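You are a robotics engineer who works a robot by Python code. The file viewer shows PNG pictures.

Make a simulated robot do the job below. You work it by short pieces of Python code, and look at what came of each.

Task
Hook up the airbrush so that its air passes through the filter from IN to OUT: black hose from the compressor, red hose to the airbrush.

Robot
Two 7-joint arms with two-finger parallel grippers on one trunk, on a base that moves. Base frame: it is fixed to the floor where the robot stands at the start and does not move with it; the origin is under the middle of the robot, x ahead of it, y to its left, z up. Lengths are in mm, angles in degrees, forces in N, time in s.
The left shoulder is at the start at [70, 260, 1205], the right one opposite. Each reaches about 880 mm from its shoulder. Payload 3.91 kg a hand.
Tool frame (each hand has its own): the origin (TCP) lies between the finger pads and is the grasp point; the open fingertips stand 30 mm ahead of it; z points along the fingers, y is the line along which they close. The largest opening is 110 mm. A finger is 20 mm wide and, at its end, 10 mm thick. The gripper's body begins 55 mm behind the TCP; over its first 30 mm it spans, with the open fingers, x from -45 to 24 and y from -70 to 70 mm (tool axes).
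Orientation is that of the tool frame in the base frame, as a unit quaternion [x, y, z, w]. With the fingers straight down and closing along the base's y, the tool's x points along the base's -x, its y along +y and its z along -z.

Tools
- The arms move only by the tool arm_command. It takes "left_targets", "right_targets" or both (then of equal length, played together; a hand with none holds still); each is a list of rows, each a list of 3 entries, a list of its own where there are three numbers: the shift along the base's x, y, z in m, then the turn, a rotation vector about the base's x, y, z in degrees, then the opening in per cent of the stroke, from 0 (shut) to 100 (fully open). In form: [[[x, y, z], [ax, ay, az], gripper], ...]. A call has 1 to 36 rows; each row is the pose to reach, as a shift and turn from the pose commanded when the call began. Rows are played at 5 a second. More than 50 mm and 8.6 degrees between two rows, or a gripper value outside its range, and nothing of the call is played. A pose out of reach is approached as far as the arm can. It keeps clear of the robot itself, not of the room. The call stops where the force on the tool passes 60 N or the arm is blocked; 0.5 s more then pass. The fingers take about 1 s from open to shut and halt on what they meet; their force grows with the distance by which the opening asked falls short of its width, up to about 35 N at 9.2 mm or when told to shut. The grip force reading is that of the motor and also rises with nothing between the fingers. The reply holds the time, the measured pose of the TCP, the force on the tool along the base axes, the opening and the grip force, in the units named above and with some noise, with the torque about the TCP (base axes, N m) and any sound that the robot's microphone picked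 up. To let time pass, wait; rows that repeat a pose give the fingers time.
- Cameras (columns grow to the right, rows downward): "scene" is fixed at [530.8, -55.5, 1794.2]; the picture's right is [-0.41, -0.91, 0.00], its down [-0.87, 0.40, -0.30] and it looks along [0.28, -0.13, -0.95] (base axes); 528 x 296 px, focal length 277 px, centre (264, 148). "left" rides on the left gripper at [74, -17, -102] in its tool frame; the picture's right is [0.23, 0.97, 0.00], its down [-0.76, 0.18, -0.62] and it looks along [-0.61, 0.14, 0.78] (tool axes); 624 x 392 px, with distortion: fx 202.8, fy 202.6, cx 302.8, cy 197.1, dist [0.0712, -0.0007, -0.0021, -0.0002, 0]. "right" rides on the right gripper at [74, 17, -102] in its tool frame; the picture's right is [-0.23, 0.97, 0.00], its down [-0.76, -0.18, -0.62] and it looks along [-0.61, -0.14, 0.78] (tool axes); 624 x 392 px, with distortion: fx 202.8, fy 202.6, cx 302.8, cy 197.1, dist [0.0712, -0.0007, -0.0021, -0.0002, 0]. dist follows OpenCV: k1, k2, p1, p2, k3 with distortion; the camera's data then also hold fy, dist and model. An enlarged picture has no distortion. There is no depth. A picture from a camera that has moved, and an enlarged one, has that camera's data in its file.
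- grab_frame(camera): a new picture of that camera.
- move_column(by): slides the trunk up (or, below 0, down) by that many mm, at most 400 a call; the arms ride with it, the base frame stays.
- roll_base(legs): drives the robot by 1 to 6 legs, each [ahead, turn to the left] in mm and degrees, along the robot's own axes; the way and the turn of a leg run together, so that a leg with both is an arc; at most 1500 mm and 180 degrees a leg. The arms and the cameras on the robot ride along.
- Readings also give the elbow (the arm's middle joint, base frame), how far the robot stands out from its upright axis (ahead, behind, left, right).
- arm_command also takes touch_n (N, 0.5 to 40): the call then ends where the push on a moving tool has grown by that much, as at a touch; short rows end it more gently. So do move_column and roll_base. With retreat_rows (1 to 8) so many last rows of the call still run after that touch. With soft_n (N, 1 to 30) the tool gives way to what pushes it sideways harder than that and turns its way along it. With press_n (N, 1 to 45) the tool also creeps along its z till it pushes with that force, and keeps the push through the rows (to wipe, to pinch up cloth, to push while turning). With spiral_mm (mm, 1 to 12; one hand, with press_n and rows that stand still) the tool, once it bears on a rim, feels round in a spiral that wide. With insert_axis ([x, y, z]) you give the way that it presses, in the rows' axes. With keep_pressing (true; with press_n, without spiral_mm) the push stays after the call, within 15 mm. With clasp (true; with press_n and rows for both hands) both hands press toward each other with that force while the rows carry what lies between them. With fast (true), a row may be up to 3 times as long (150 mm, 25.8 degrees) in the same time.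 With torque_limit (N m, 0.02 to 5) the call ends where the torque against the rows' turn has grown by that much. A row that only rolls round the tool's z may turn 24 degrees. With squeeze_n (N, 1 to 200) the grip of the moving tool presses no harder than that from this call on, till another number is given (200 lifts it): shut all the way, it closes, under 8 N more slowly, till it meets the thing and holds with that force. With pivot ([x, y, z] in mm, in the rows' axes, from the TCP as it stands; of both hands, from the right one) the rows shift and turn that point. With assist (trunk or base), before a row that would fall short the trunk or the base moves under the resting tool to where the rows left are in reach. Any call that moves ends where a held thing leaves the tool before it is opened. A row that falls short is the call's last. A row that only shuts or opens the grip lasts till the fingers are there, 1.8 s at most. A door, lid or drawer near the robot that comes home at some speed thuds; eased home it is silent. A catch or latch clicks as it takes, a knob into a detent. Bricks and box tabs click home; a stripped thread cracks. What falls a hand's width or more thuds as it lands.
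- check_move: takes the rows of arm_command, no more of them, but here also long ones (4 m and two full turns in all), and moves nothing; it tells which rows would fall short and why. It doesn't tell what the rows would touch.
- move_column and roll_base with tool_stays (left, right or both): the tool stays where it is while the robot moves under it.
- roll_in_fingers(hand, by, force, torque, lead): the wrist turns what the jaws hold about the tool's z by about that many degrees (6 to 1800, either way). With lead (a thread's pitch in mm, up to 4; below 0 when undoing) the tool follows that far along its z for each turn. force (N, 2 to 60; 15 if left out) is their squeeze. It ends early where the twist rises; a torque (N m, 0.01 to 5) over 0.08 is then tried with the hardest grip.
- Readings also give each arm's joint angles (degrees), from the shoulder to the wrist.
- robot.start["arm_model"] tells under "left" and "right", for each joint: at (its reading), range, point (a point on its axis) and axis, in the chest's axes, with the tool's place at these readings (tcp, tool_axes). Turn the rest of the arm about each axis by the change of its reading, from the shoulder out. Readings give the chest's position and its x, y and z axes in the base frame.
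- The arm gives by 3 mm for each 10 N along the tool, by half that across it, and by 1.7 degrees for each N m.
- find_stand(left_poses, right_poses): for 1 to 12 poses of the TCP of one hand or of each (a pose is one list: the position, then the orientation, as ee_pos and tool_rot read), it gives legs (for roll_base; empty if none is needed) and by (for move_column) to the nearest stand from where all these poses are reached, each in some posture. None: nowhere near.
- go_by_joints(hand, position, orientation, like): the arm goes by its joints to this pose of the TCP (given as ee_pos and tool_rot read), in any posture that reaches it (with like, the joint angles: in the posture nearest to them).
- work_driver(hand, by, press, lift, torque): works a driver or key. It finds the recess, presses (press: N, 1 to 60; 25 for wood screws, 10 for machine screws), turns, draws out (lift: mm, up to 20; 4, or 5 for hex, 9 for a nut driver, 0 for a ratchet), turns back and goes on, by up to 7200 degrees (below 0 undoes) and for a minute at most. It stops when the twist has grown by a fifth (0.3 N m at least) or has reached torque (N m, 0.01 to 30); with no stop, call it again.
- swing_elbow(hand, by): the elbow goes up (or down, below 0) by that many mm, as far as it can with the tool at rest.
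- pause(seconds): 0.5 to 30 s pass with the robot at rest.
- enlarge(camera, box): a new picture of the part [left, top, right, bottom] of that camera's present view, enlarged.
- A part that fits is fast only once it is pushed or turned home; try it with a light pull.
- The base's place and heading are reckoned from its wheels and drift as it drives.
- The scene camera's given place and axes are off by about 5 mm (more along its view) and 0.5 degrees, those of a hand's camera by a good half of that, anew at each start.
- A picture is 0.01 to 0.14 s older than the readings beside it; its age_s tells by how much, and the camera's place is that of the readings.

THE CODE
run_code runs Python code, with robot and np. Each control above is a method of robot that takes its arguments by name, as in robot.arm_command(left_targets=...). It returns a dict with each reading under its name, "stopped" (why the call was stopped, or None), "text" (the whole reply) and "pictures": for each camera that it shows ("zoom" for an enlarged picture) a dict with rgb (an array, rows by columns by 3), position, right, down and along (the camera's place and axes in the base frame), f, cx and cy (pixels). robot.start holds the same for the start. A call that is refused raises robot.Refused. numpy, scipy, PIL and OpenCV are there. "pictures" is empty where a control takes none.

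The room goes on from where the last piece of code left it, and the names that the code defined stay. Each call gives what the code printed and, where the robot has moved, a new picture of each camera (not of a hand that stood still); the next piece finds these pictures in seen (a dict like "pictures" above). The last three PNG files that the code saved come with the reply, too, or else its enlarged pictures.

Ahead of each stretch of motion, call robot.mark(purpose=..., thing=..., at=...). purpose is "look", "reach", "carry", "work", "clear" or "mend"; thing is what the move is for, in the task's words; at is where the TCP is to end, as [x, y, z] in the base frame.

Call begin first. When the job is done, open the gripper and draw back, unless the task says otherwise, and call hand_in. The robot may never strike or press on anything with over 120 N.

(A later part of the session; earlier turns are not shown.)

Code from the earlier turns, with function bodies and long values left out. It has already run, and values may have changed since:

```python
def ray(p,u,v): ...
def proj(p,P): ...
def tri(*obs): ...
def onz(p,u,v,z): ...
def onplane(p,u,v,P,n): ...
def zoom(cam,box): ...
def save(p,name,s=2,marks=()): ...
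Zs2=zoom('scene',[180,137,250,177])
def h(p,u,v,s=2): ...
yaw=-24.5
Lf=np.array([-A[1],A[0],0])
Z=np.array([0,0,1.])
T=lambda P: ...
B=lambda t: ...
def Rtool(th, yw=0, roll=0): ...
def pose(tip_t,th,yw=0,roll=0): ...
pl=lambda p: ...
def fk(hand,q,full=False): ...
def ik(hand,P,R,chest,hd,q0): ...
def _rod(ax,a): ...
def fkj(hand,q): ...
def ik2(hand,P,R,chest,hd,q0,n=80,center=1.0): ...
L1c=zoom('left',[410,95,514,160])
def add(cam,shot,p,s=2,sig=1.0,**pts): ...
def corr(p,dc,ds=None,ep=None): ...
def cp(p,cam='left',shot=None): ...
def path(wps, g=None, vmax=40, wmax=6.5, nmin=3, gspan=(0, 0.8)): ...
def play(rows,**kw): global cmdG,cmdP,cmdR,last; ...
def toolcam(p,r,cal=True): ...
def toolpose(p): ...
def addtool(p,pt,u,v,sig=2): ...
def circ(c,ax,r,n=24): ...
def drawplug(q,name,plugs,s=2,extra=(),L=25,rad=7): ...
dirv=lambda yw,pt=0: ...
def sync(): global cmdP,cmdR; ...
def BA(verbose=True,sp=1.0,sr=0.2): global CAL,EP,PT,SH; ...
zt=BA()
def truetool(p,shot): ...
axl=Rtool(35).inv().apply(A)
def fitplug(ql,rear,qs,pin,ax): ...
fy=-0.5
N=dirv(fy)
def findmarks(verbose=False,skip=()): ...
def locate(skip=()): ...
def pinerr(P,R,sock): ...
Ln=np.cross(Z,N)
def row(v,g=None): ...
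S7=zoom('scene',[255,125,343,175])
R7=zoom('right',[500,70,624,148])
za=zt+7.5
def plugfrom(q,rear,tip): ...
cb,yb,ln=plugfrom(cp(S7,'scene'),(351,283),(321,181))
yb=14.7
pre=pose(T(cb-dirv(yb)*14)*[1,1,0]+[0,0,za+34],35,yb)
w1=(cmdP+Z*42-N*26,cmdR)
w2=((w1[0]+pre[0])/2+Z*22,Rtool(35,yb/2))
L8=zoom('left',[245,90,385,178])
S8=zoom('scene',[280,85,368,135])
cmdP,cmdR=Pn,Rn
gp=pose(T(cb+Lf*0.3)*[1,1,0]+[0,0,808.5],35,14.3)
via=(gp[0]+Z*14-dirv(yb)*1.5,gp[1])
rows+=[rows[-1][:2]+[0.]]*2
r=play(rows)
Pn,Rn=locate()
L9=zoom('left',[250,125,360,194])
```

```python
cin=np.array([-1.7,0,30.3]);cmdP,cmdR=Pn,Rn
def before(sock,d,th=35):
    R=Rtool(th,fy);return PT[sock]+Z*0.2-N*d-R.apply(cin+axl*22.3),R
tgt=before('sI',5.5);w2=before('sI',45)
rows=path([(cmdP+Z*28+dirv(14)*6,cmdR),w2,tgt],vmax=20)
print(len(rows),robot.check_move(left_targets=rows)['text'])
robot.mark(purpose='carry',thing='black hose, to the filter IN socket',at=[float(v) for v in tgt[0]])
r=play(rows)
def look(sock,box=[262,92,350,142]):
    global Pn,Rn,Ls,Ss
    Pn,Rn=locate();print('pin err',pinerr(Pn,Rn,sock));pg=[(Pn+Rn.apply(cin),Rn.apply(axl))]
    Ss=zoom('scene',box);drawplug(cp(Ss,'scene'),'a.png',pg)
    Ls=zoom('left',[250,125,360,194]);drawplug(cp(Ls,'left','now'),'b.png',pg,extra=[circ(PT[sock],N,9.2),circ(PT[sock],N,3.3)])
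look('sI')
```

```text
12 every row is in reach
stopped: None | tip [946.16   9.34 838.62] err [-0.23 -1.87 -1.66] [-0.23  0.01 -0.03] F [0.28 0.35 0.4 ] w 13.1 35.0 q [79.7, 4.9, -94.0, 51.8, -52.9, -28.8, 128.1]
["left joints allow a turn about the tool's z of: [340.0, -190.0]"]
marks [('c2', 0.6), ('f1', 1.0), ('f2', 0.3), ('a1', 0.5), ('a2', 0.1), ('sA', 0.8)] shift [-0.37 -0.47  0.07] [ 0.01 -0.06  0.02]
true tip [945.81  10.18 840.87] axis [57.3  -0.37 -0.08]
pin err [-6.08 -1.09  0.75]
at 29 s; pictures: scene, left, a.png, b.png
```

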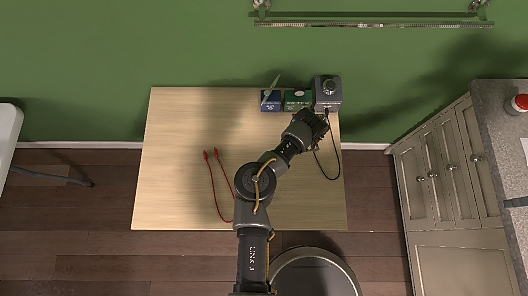

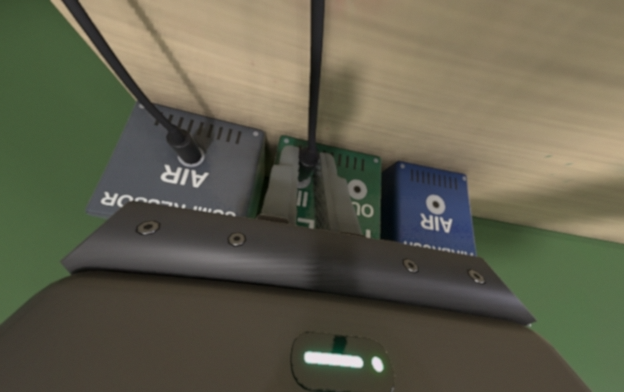

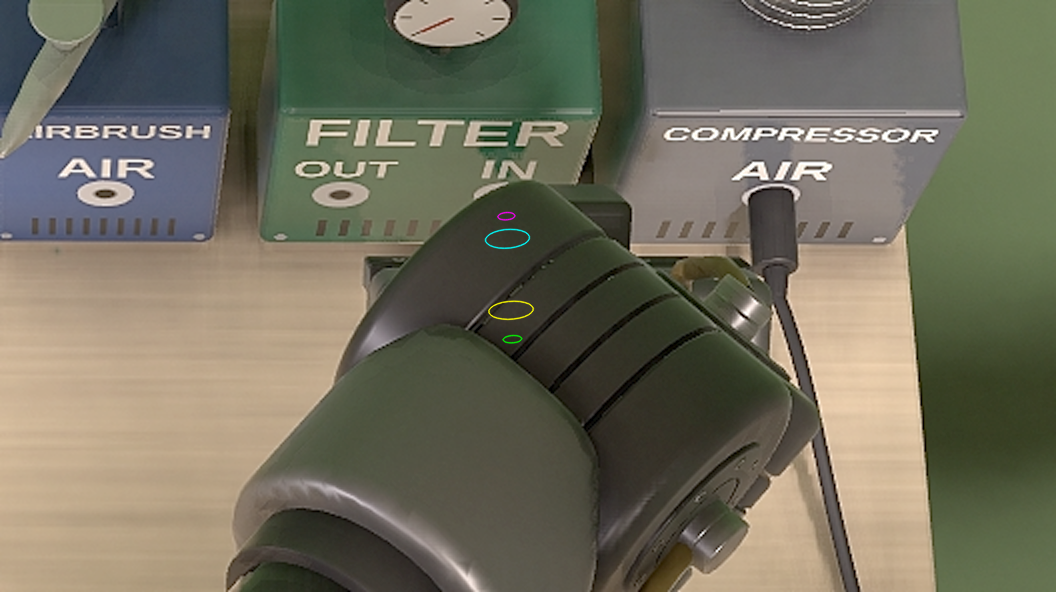

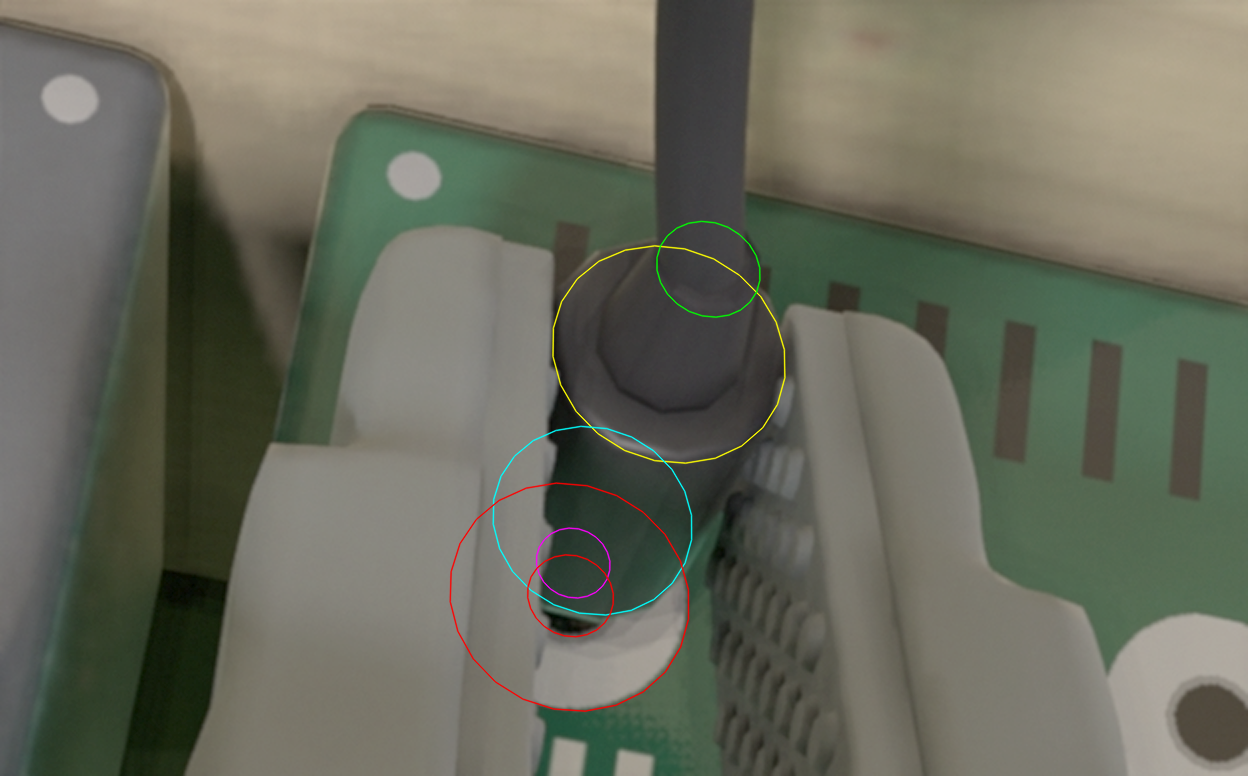

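```python
def pushin(sock,what,over=4.0):
    global cmdP,cmdR,r
    e=pinerr(Pn,Rn,sock);cmdP,cmdR=Pn,Rn
    lat=-0.85*(e[1]*Ln+(e[2]-0.3)*Z);D=-e[0]+9.0+over
    ds=np.linspace(0,D,int(np.ceil(D/2.2))+1)[1:]
    rows=[row(lat+N*d) for d in ds]
    robot.mark(purpose='work',thing=what,at=[float(v) for v in Pn+lat+N*(D-over)])
    r=play(rows,touch_n=14)
pushin('sI','black hose, into the filter IN socket')
look('sI')
```

```text
stopped: None | tip [961.25  10.45 838.47] err [-3.46 -0.35 -1.88] [-0.01  0.44 -0.45] F [-9.27 -1.37 -0.6 ] w 13.1 34.9 q [79.7, 2.3, -94.3, 44.1, -51.0, -25.1, 123.5]
["left joints allow a turn about the tool's z of: [330.0, -190.0]", 'heard: snap']
marks [('c2', 0.5), ('f1', 1.1), ('f2', 0.4), ('a1', 0.6), ('a2', 0.2), ('sO', 0.6), ('sA', 0.7)] shift [ 0.14  0.25 -0.51] [-0.08 -0.1  -0.05]
true tip [961.21  11.15 840.52] axis [57.29 -0.73 -0.28]
pin err [ 9.32 -0.14  0.32]
at 31 s; pictures: scene, left, a.png, b.png
```

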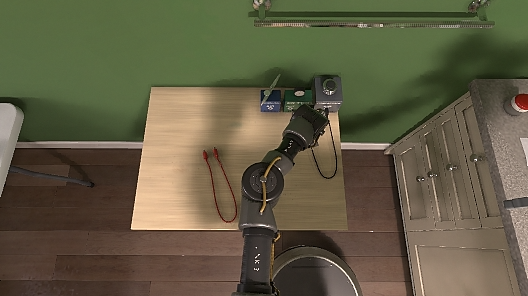

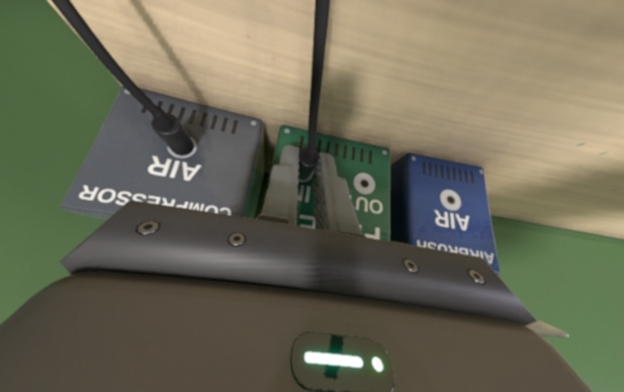

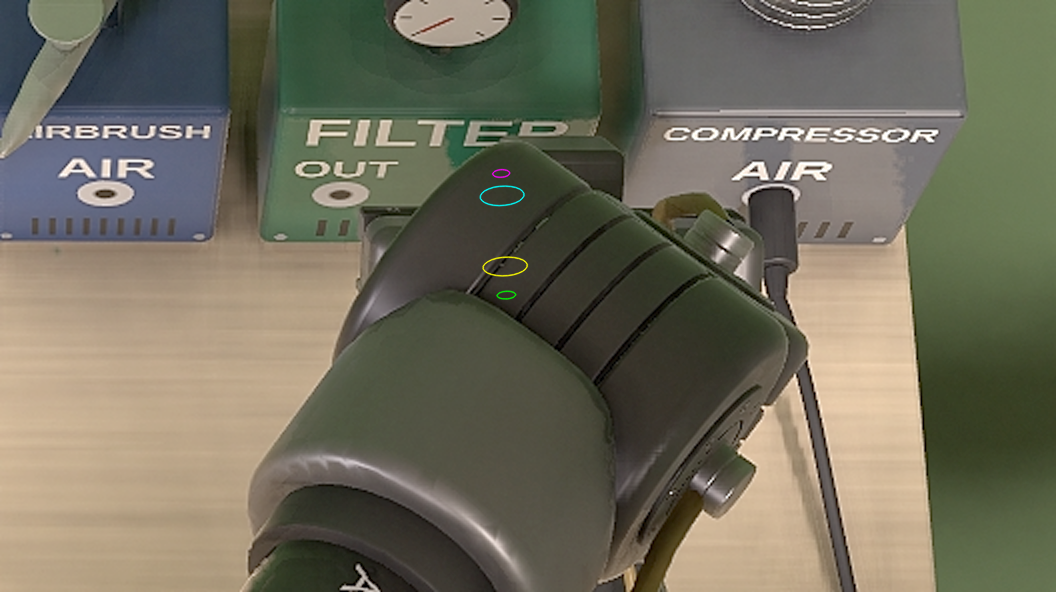

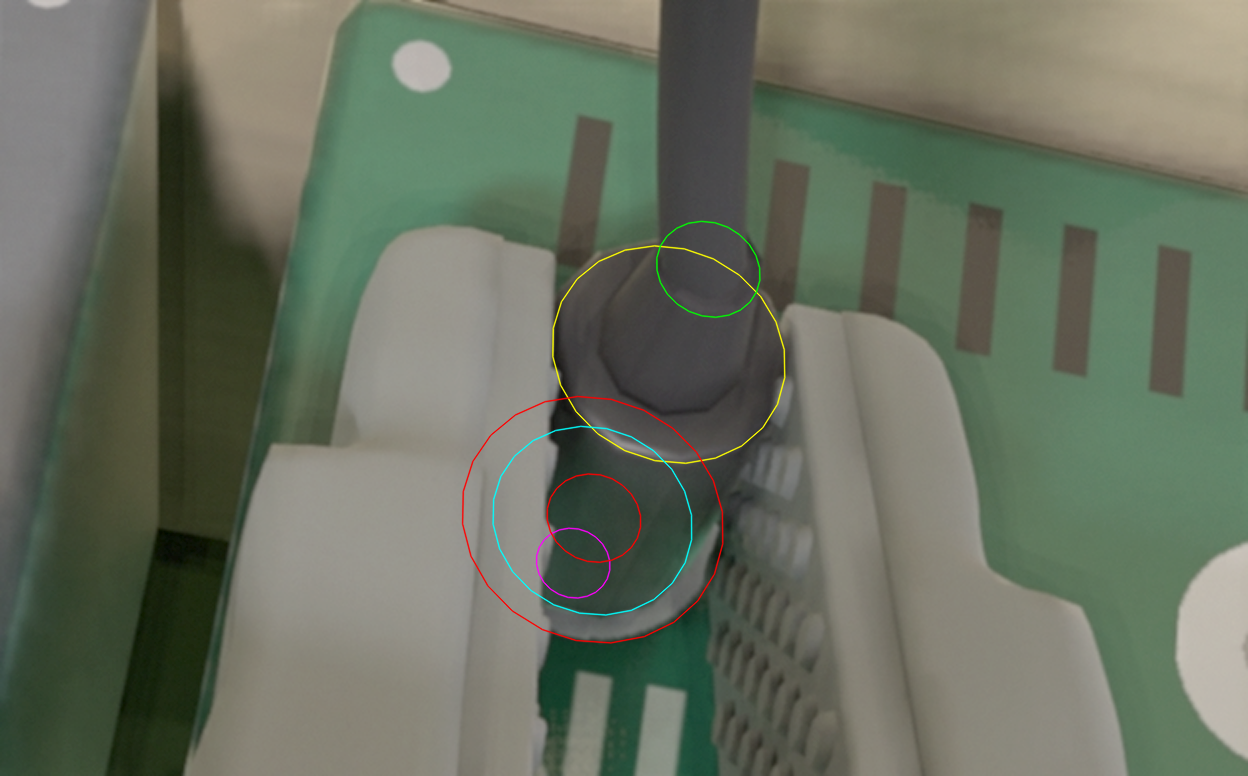

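```python
def pull(sock,what,d=5.2):
    global r,Pn,Rn
    robot.mark(purpose='work',thing=what,at=[float(v) for v in Pn-N*0.5])
    r=play([row(-N*3),row(-N*d),row(-N*d),row(-N*d)])
    Pn,Rn=locate();print('pin err',pinerr(Pn,Rn,sock))
pull('sI','black hose, light pull at the filter IN')
S10=zoom('scene',[168,135,256,185]);qs=cp(S10,'scene')
q=cp(L1c,'left','l1')
for rear,tip in (((613,383),(546,543)),((810,377),(733,536))):
    c_,y_,l_=plugfrom(q,rear,tip);print(T(c_),y_,l_)
q=cp(Zs2,'scene')
for rear,tip in (((550,276),(524,150)),((393,316),(366,188))):
    c_,y_,l_=plugfrom(q,rear,tip);print(T(c_),y_,l_)
drawplug(qs,'a.png',[(PT['r1'],dirv(8)),(PT['r2'],dirv(8))])
S11=zoom('scene',[185,85,361,235]);save(S11,'b.png')
```

```text
stopped: None | tip [961.43  10.52 838.49] err [ 1.61 -0.34 -2.08] [ 0.   -0.3  -0.38] F [ 1.94 -2.08 -1.3 ] w 13.1 34.4 q [79.6, 3.1, -94.2, 45.8, -50.8, -26.1, 124.2]
["left joints allow a turn about the tool's z of: [330.0, -190.0]"]
marks [('c2', 0.4), ('f1', 1.2), ('f2', 0.3), ('a1', 0.6), ('a2', 0.2), ('sO', 0.5), ('sA', 0.6)] shift [-0.89 -0.77 -0.11] [-0.01 -0.07  0.03]
true tip [961.18  11.19 840.45] axis [57.29 -0.73  0.2 ]
pin err [ 9.28 -0.09  0.45]
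[811.37 345.15 808.48] 15.669923718750884 34.98117049330087
[800.87 383.59 808.48] 14.770210235691517 34.61503189500963
[811.11 343.75 808.48] 13.733858319668036 34.424562716449024
[801.03 382.89 808.48] 14.637902623028836 34.89410794435982
at 32 s; pictures: scene, a.png, b.png
```

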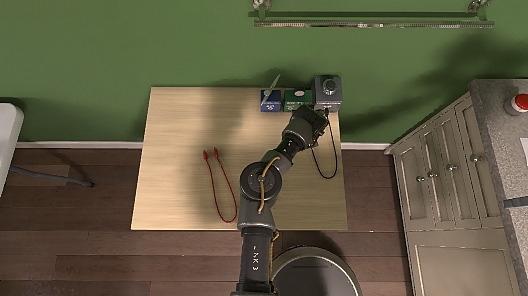

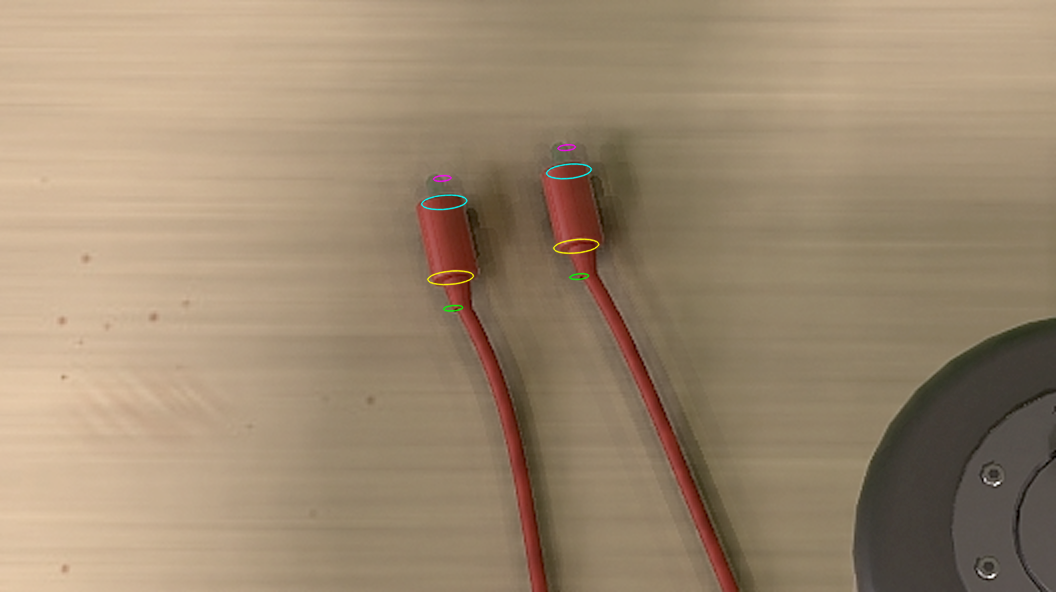

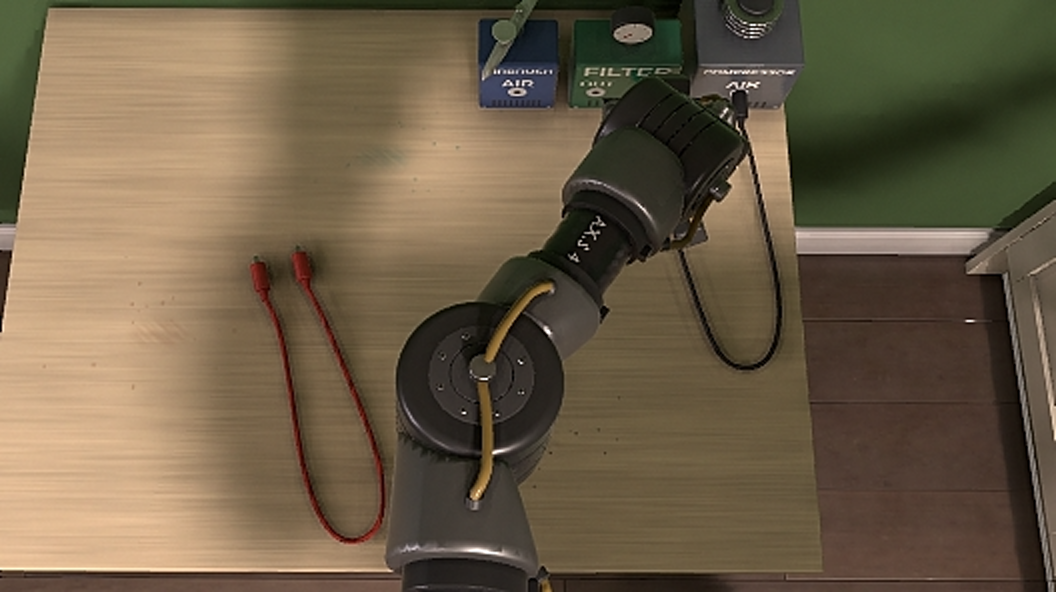

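```python
robot.mark(purpose='work',thing='black hose, light pull at the filter IN',at=[float(v) for v in Pn-N*0.5])
r=play([row(-N*1.0),row(-N*1.0),row(-N*1.0)])
Pn,Rn=locate();e=pinerr(Pn,Rn,'sI');print(e)
assert e[0]>8.7
def release(what,relax=1.0):
    global cmdP,cmdR,r
    cmdP,cmdR=Pn-N*1.2,Rn
    robot.mark(purpose='clear',thing=what,at=[float(v) for v in cmdP+Z*40-N*25])
    r=play([row(N*relax,20),row(N*relax,29)]);assert r['left_gripper_width']>24
release('black hose, filter end')
cb=B(np.array([811.1,344.2,za]));yb=14.4
pre=pose(T(cb-dirv(yb)*14)*[1,1,0]+[0,0,za+34],35,yb)
w1=(cmdP+Z*42-N*34,cmdR);w2=(B(np.array([850,120,925.])),Rtool(35,5))
rows=path([w1,w2,pre],vmax=38)
ck=robot.check_move(left_targets=rows)['text'];print(len(rows),ck)
assert 'every row' in ck
robot.mark(purpose='reach',thing='red hose, filter end',at=[float(v) for v in pre[0]])
r=play(rows)
Pn,Rn=locate()
L8=zoom('left',[245,90,385,178]);drawplug(cp(L8,'left','now'),'a.png',[(cb,dirv(yb)),(PT['r2'],dirv(14.7))])
S8=zoom('scene',[260,85,348,135]);save(S8,'b.png')
```

```text
stopped: None | tip [961.36  10.37 838.51] err [ 2.52 -0.39 -2.08] [-0.21 -0.35 -0.45] F [ 4.26 -2.35 -2.  ] w 13.1 35.2 q [79.6, 3.3, -94.2, 46.4, -50.6, -26.4, 124.3]
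["left joints allow a turn about the tool's z of: [330.0, -190.0]"]
marks [('c2', 0.5), ('f1', 0.9), ('f2', 0.4), ('a1', 0.6), ('a2', 0.2), ('sO', 0.6), ('sA', 0.5)] shift [ 0.12  1.17 -1.14] [ 0.06 -0.05 -0.07]
true tip [961.23  11.14 840.41] axis [57.29 -0.71  0.41]
[ 9.33 -0.13  0.49]
stopped: None | tip [961.11  12.33 839.64] err [ 0.23  1.11 -0.66] [0.16 0.35 0.02] F [-0.1  -0.26 -0.4 ] w 32.2 0.1 q [79.6, 3.0, -94.0, 45.6, -50.9, -26.3, 124.0]
["left joints allow a turn about the tool's z of: [330.0, -190.0]"]
16 every row is in reach
stopped: None | tip [797.11 342.03 840.99] err [-0.2   1.2  -1.36] [0.25 0.54 0.  ] F [ 0.09 -1.17 -0.1 ] w 32.2 0.1 q [74.5, 55.3, -88.6, 99.9, -57.6, -38.7, 137.7]
["left joints allow a turn about the tool's z of: [330.0, -40.0]"]
marks [('a1', 0.5), ('a2', 1.0), ('sA', 1.7)] shift [ 0.27 -0.49  0.07] [-0.09  0.03 -0.1 ]
true tip [797.21 340.9  843.19] axis [55.54 14.09 -0.49]
at 39 s; pictures: scene, left, a.png, b.png
```

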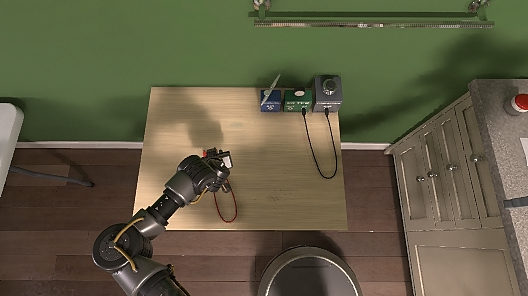

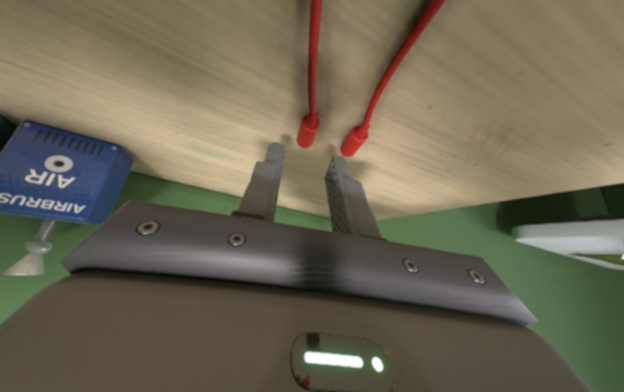

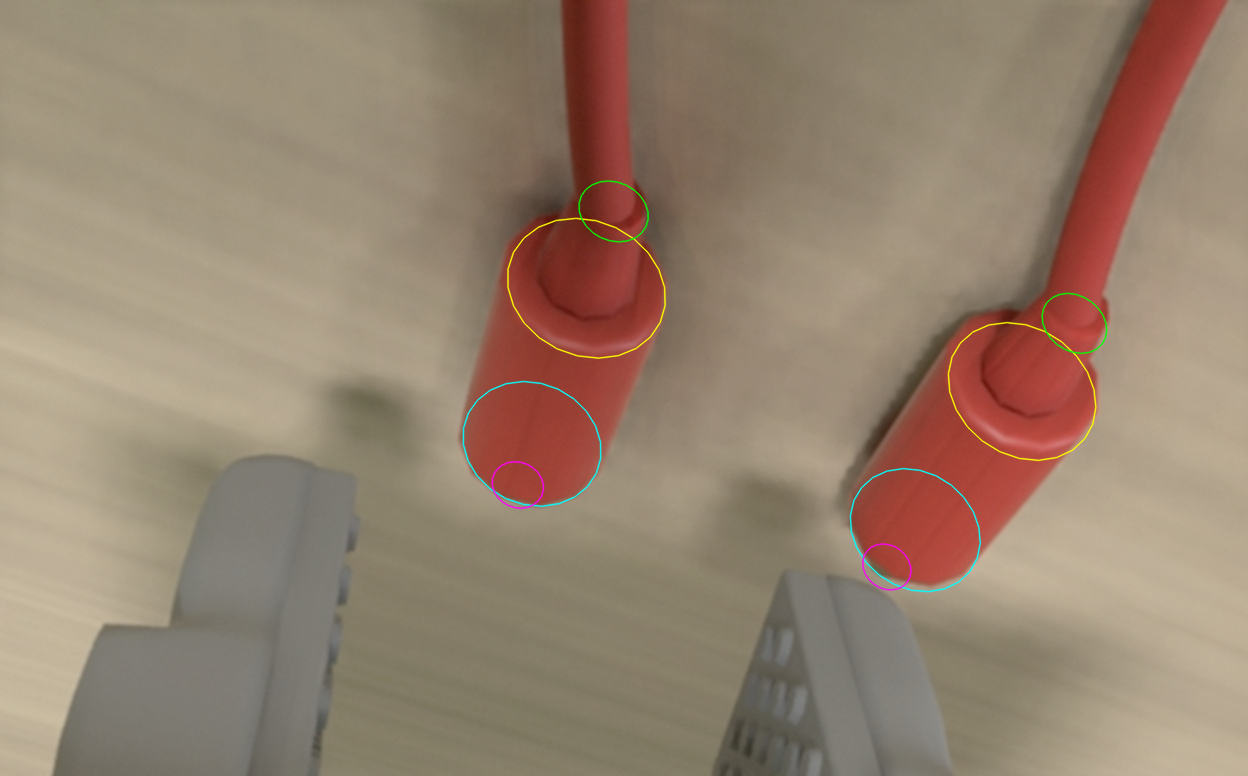

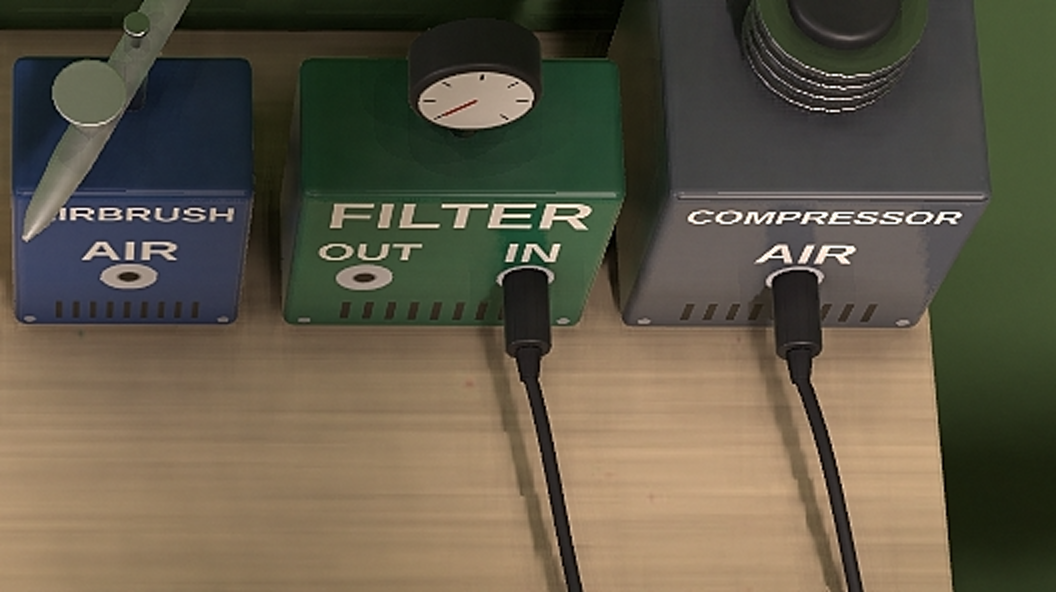

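```python
cmdP,cmdR=Pn,Rn
cb=cb-dirv(yb)*0.5
gp=pose(T(cb+dirv(yb)*0.3)*[1,1,0]+[0,0,808.5],35,14.3)
via=(gp[0]+Z*14-dirv(yb)*1.5,gp[1])
rows=path([via,gp],vmax=13);rows+=[rows[-1][:2]+[0.]]*2
robot.mark(purpose='reach',thing='red hose, filter end',at=[float(v) for v in gp[0]])
r=play(rows)
Pn,Rn=locate()
L9=zoom('left',[250,125,360,194]);drawplug(cp(L9,'left','now'),'a.png',[(cb,dirv(yb))])
print('plug rel tip',T(cb-Pn-Rn.apply([0,0,30])),Rn.inv().apply(cb-Pn))
```

```text
stopped: None | tip [811.04 344.96 806.84] err [ 0.15  0.69 -1.67] [0.17 0.01 0.15] F [-0.35  0.28  0.6 ] w 13.1 34.8 q [70.3, 53.4, -89.3, 94.0, -49.4, -38.9, 131.3]
["left joints allow a turn about the tool's z of: [320.0, -50.0]"]
marks [('a2', 1.3), ('sA', 0.7)] shift [ 1.52 -1.16  0.52] [-0.11 -0.06  0.03]
true tip [811.67 343.16 807.29] axis [55.47 14.38  0.05]
plug rel tip [-1.05  0.92  1.2 ] [-0.04  1.15 28.57]
at 41 s; pictures: scene, left, a.png
```

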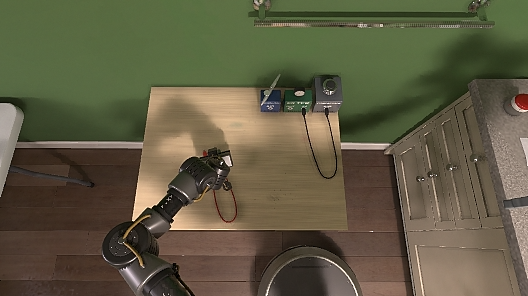

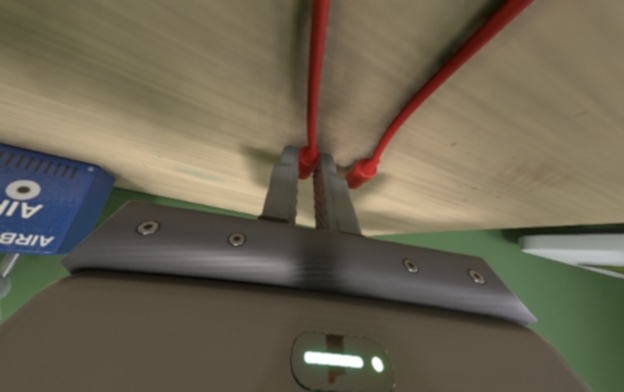

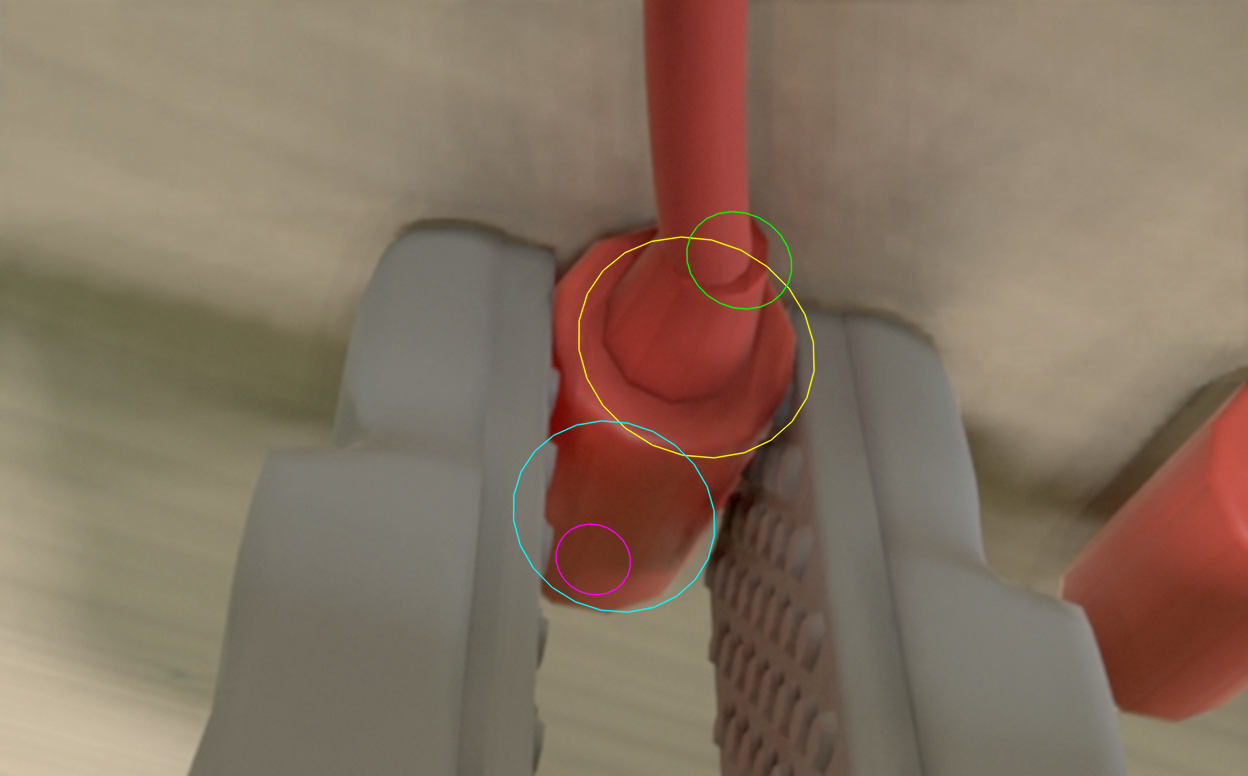

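```python
cin=np.array([-0.2,0,28.9]);cmdP,cmdR=Pn,Rn
tgt=before('sO',5.5);w2=before('sO',62)
rows=path([(cmdP+Z*32+dirv(14)*12,cmdR),(w2[0]+Lf*10,w2[1]),before('sO',25),tgt],vmax=26)
ck=robot.check_move(left_targets=rows)['text'];print(len(rows),ck);assert 'every row' in ck
robot.mark(purpose='carry',thing='red hose, to the filter OUT socket',at=[float(v) for v in tgt[0]])
r=play(rows)
look('sO',[245,92,333,142])
```

```text
21 every row is in reach
stopped: None | tip [947.02  62.08 840.75] err [-1.64 -0.92  0.7 ] [-0.07 -0.07 -0.09] F [ 0.67 -0.02  0.3 ] w 13.1 34.6 q [78.6, 12.6, -90.6, 57.9, -52.7, -30.5, 124.3]
["left joints allow a turn about the tool's z of: [330.0, -200.0]"]
marks [('c1', 0.3), ('c2', 0.6), ('f2', 0.3), ('a1', 0.7), ('a2', 0.1), ('sA', 0.6)] shift [-0.88  1.07  0.7 ] [-0.1  -0.07 -0.06]
true tip [947.11  63.49 842.26] axis [57.3  -0.49  0.27]
pin err [-7.03  0.42  2.54]
at 46 s; pictures: scene, left, a.png, b.png
```

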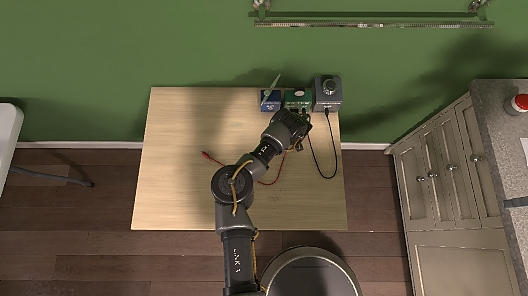

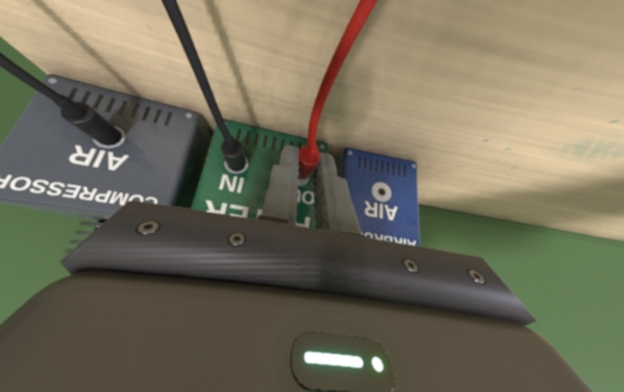

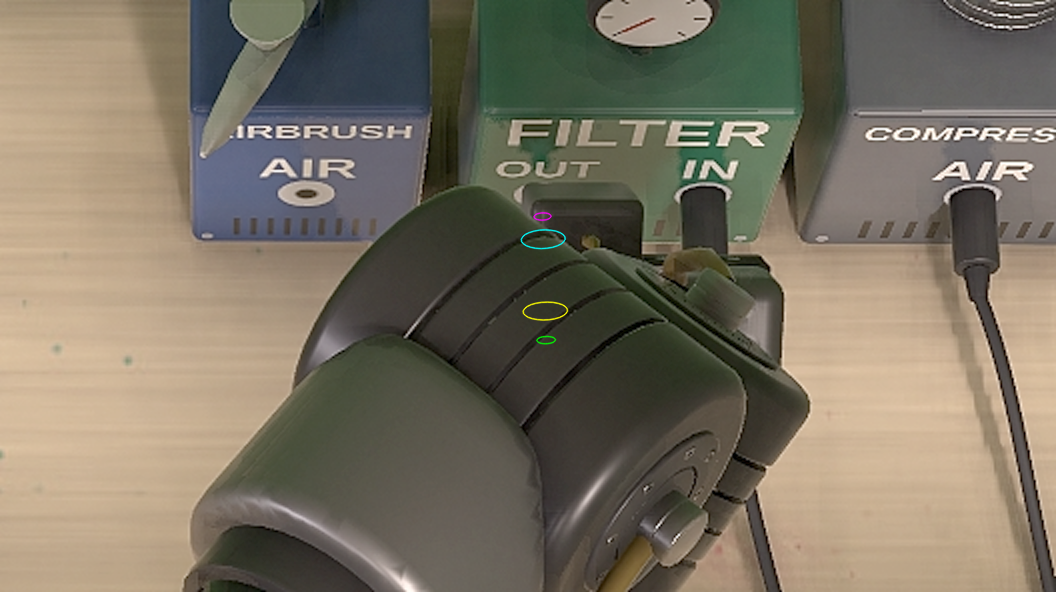

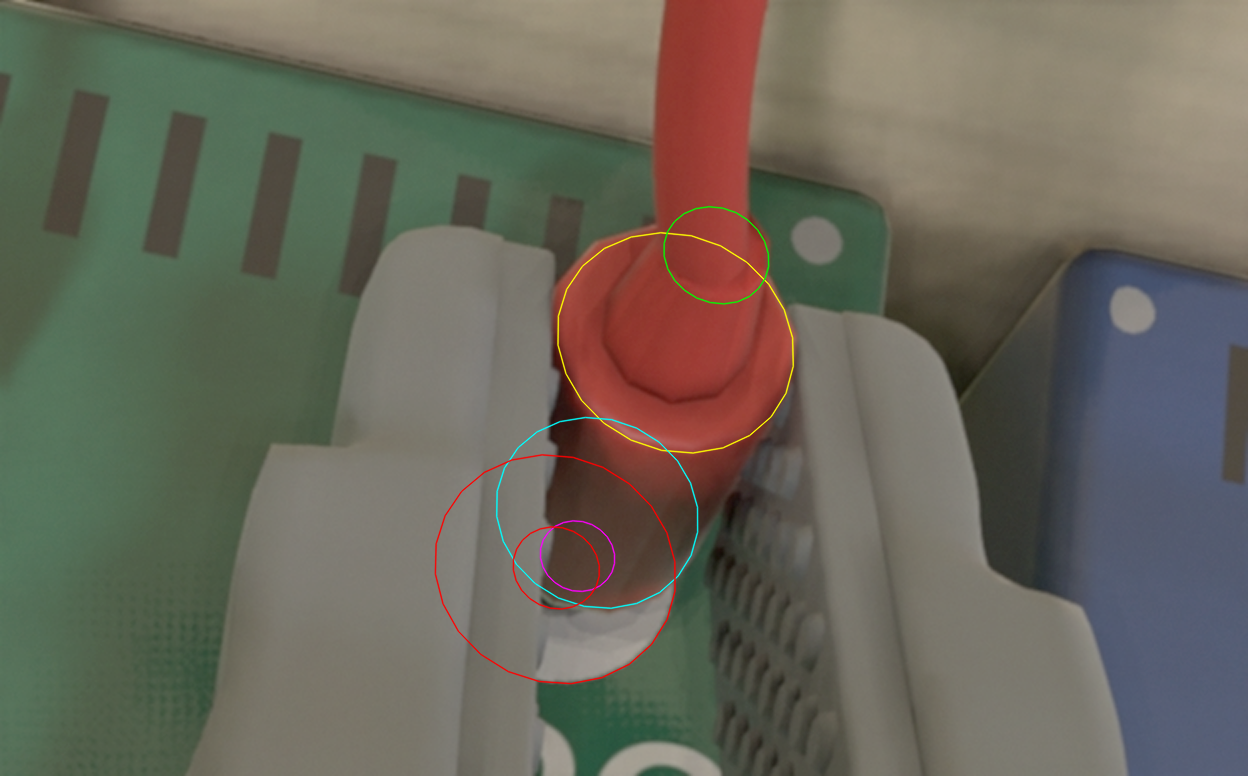

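```python
pushin('sO','red hose, into the filter OUT socket')
look('sO',[245,92,333,142])
```

```text
stopped: None | tip [962.06  63.16 839.29] err [-4.78  0.19 -0.85] [ 0.05  0.71 -0.04] F [-10.64   0.2    1.7 ] w 13.1 34.7 q [78.7, 9.4, -90.8, 49.2, -51.0, -26.6, 119.8]
["left joints allow a turn about the tool's z of: [330.0, -200.0]", 'heard: snap']
marks [('c1', 0.1), ('c2', 0.5), ('f2', 0.4), ('a1', 0.7), ('a2', 0.2), ('sA', 0.5)] shift [ 0.38 -0.55 -0.37] [ 0.02 -0.04 -0.07]
true tip [963.57  63.26 839.9 ] axis [57.3  -0.59 -0.36]
pin err [ 9.44  0.29 -0.06]
at 48 s; pictures: scene, left, a.png, b.png
```

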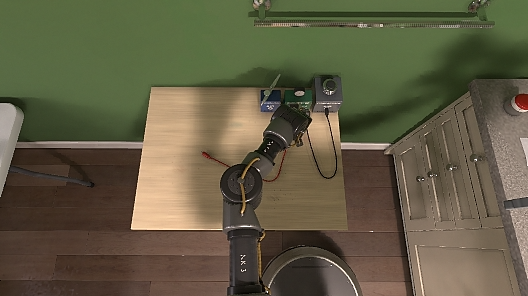

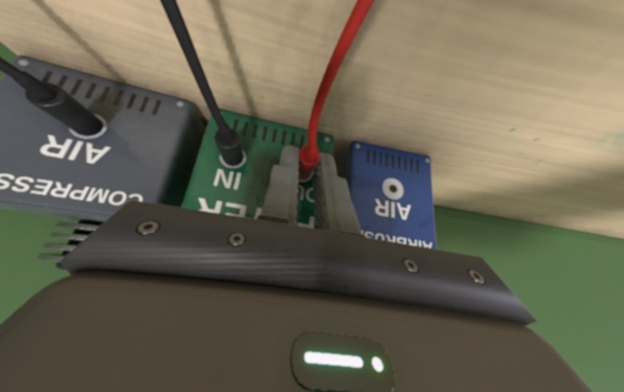

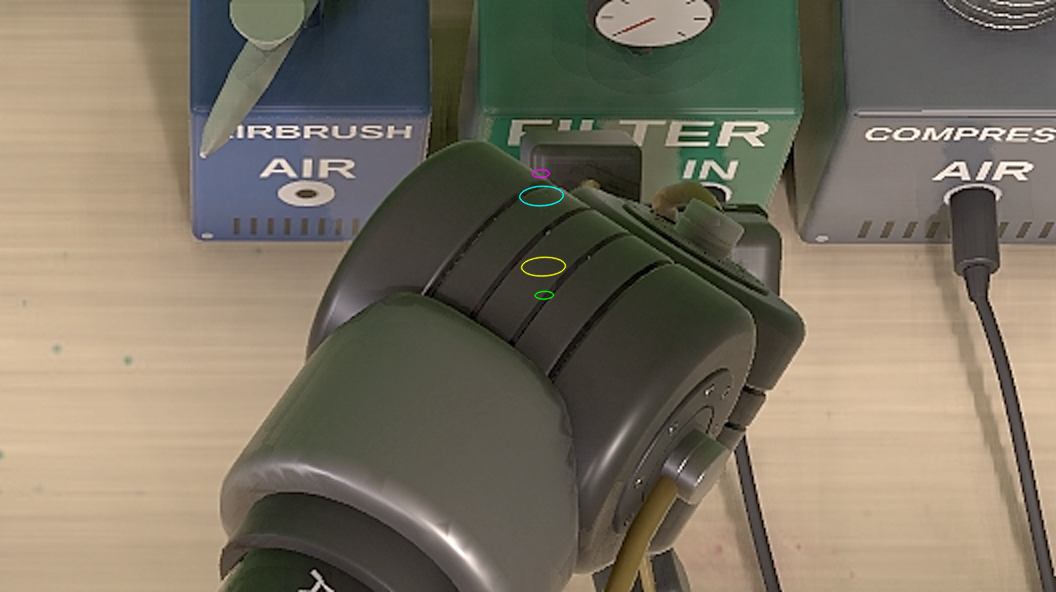

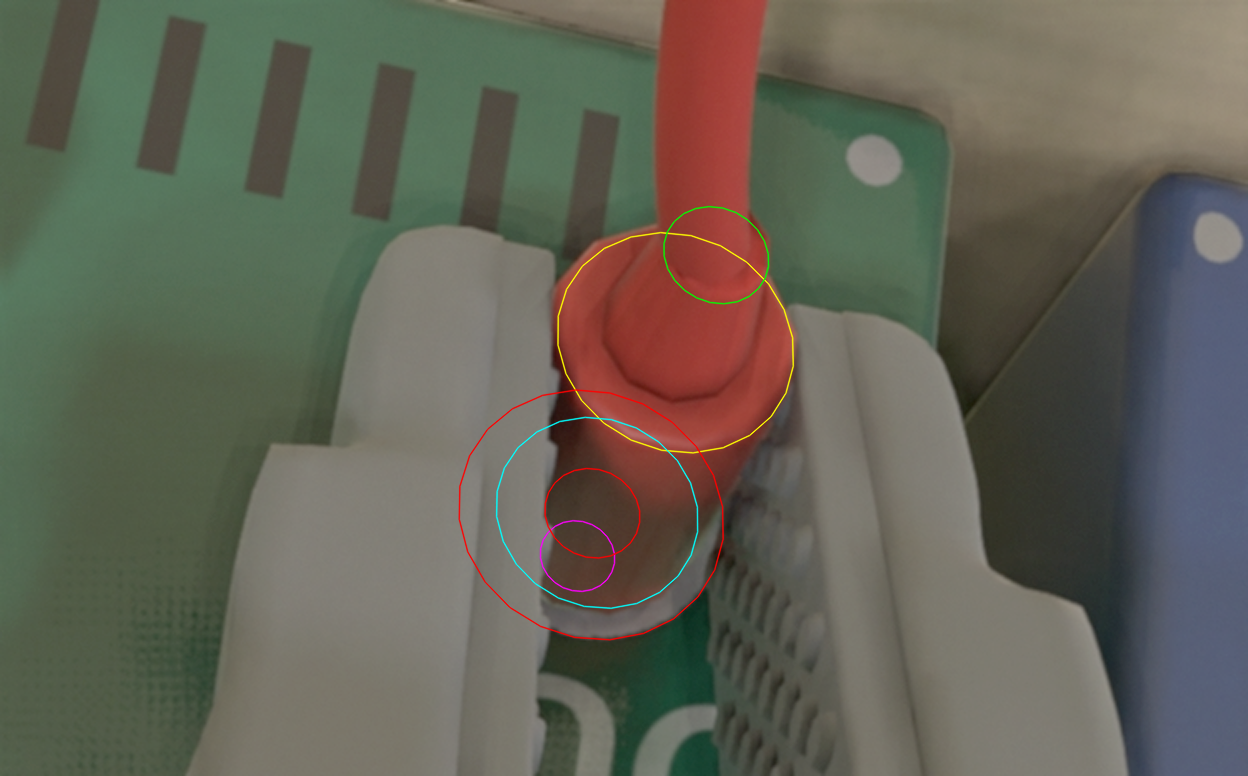

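```python
pull('sO','red hose, light pull at the filter OUT',d=6.4)
S12=zoom('scene',[168,135,256,185]);save(S12,'a.png')
S13=zoom('scene',[185,85,361,235]);save(S13,'b.png')
R12=zoom('right',[500,30,624,150]);save(R12,'c.png')
```

```text
stopped: None | tip [961.96  63.12 839.07] err [ 1.13  0.24 -1.35] [-0.2  -0.19 -0.17] F [ 3.82 -2.11  0.8 ] w 13.1 34.9 q [78.4, 10.6, -90.8, 51.8, -50.4, -28.0, 120.5]
["left joints allow a turn about the tool's z of: [330.0, -200.0]"]
marks [('c1', 0.2), ('c2', 0.5), ('f2', 0.4), ('a1', 0.6), ('a2', 0.2), ('sA', 0.4)] shift [ 1.16 -0.31  0.88] [-0.07 -0.16 -0.04]
true tip [963.45  63.26 839.66] axis [57.29 -0.58  0.54]
pin err [9.3  0.3  0.04]
at 49 s; pictures: scene, a.png, b.png, c.png
```

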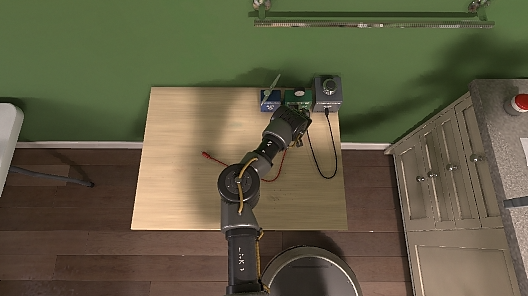

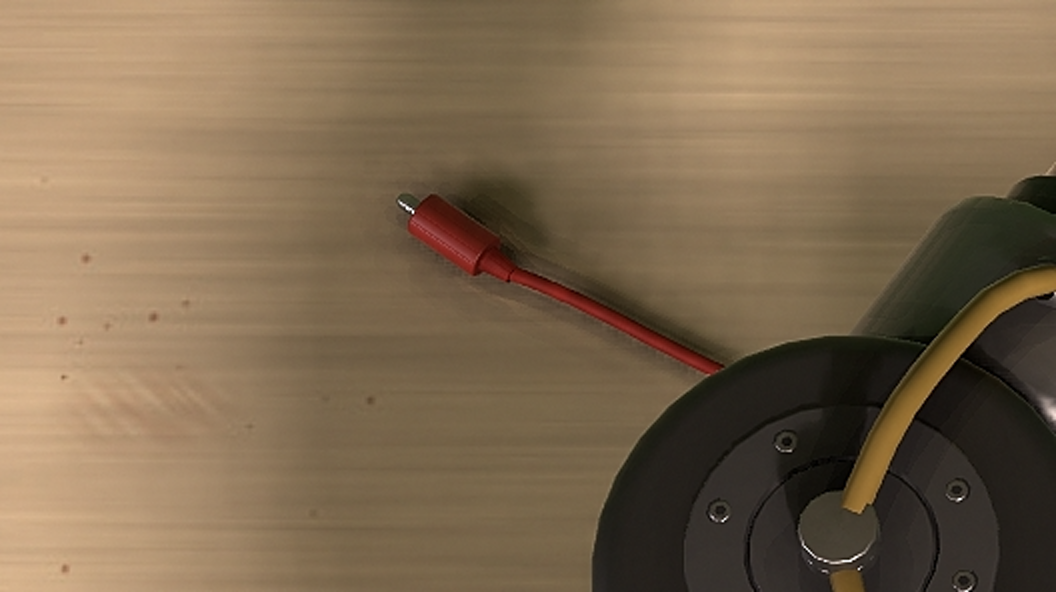

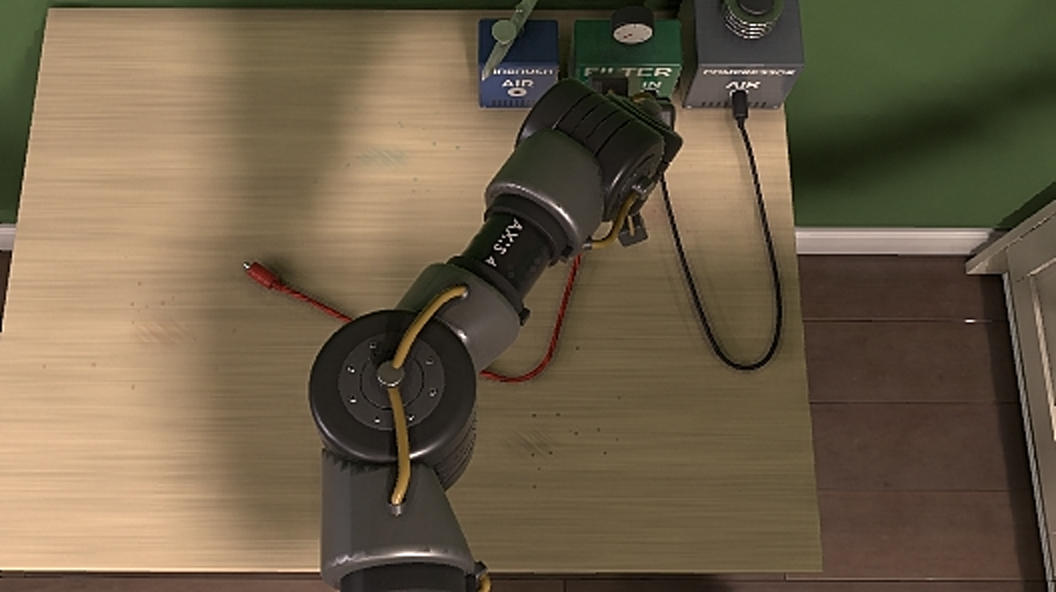

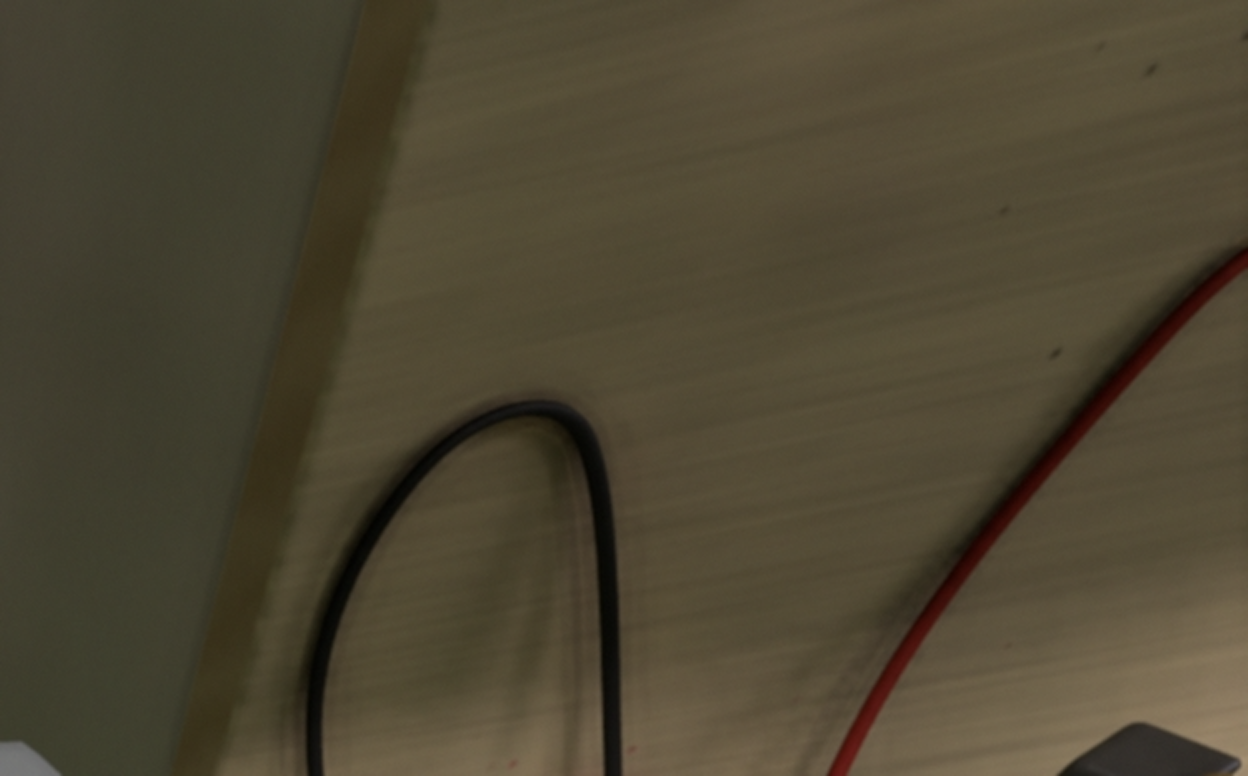

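```python
cb,yb,ln=plugfrom(cp(S12,'scene'),(488,257),(398,198));print(T(cb),yb,ln)
drawplug(cp(S12,'scene'),'a.png',[(cb,dirv(yb))])
keep=(cmdP.copy(),cmdR)
cmdP,cmdR=Pn,Rn
for th in (35,38):
    pre=pose(T(cb-dirv(yb)*14)*[1,1,0]+[0,0,za+34],th,yb);gp=pose(T(cb),th,yb)
    w1=(cmdP+Z*42-N*40,cmdR);w2=(B(np.array([835,170,925.])),Rtool(th,15))
    rows=path([w1,w2,pre],vmax=38)
    rel=lambda p:[[float(v) for v in (p[0]-cmdP)/1000],[float(v) for v in (p[1]*cmdR.inv()).as_rotvec(degrees=True)],0.]
    print(th,len(rows),robot.check_move(left_targets=rows+[rel(gp),rel((gp[0]+Z*35,gp[1])),rel(pose([900,145,841],th,0)),rel(pose([966,139,841],th,0))])['text'])
    for p in (pre,gp):
        q,e,mg,el=ik2('left',*p,np.array(r['chest position']),yaw,[75,55,-88,100,-57,-38,137]);print(q.round(),e,mg,el+[0,0,1205])
cmdP,cmdR=keep
```

```text
[802.29 380.62 808.48] 56.45074098296293 35.41176590010559
35 17 every row is in reach
[ 67.  38. -68.  81. -84. -55. 172.] 81.10805314902177 0.0 [ 365.51  471.34 1094.45]
[ 31.  23.  -5.  86. -48. -97. 100.] 2.2191287179670024e-13 18.07968870568368 [275.03 405.08 920.19]
38 17 every row is in reach
[  30.   21.   -4.   93.  -45. -103.   96.] 4.633769542569396e-13 11.73827960898943 [272.14 395.53 913.52]
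[ 30.  26. -13.  88. -38. -96.  98.] 2.62473544973849e-13 19.456692687847124 [265.91 421.92 922.83]
at 49 s; pictures: scene, a.png
```

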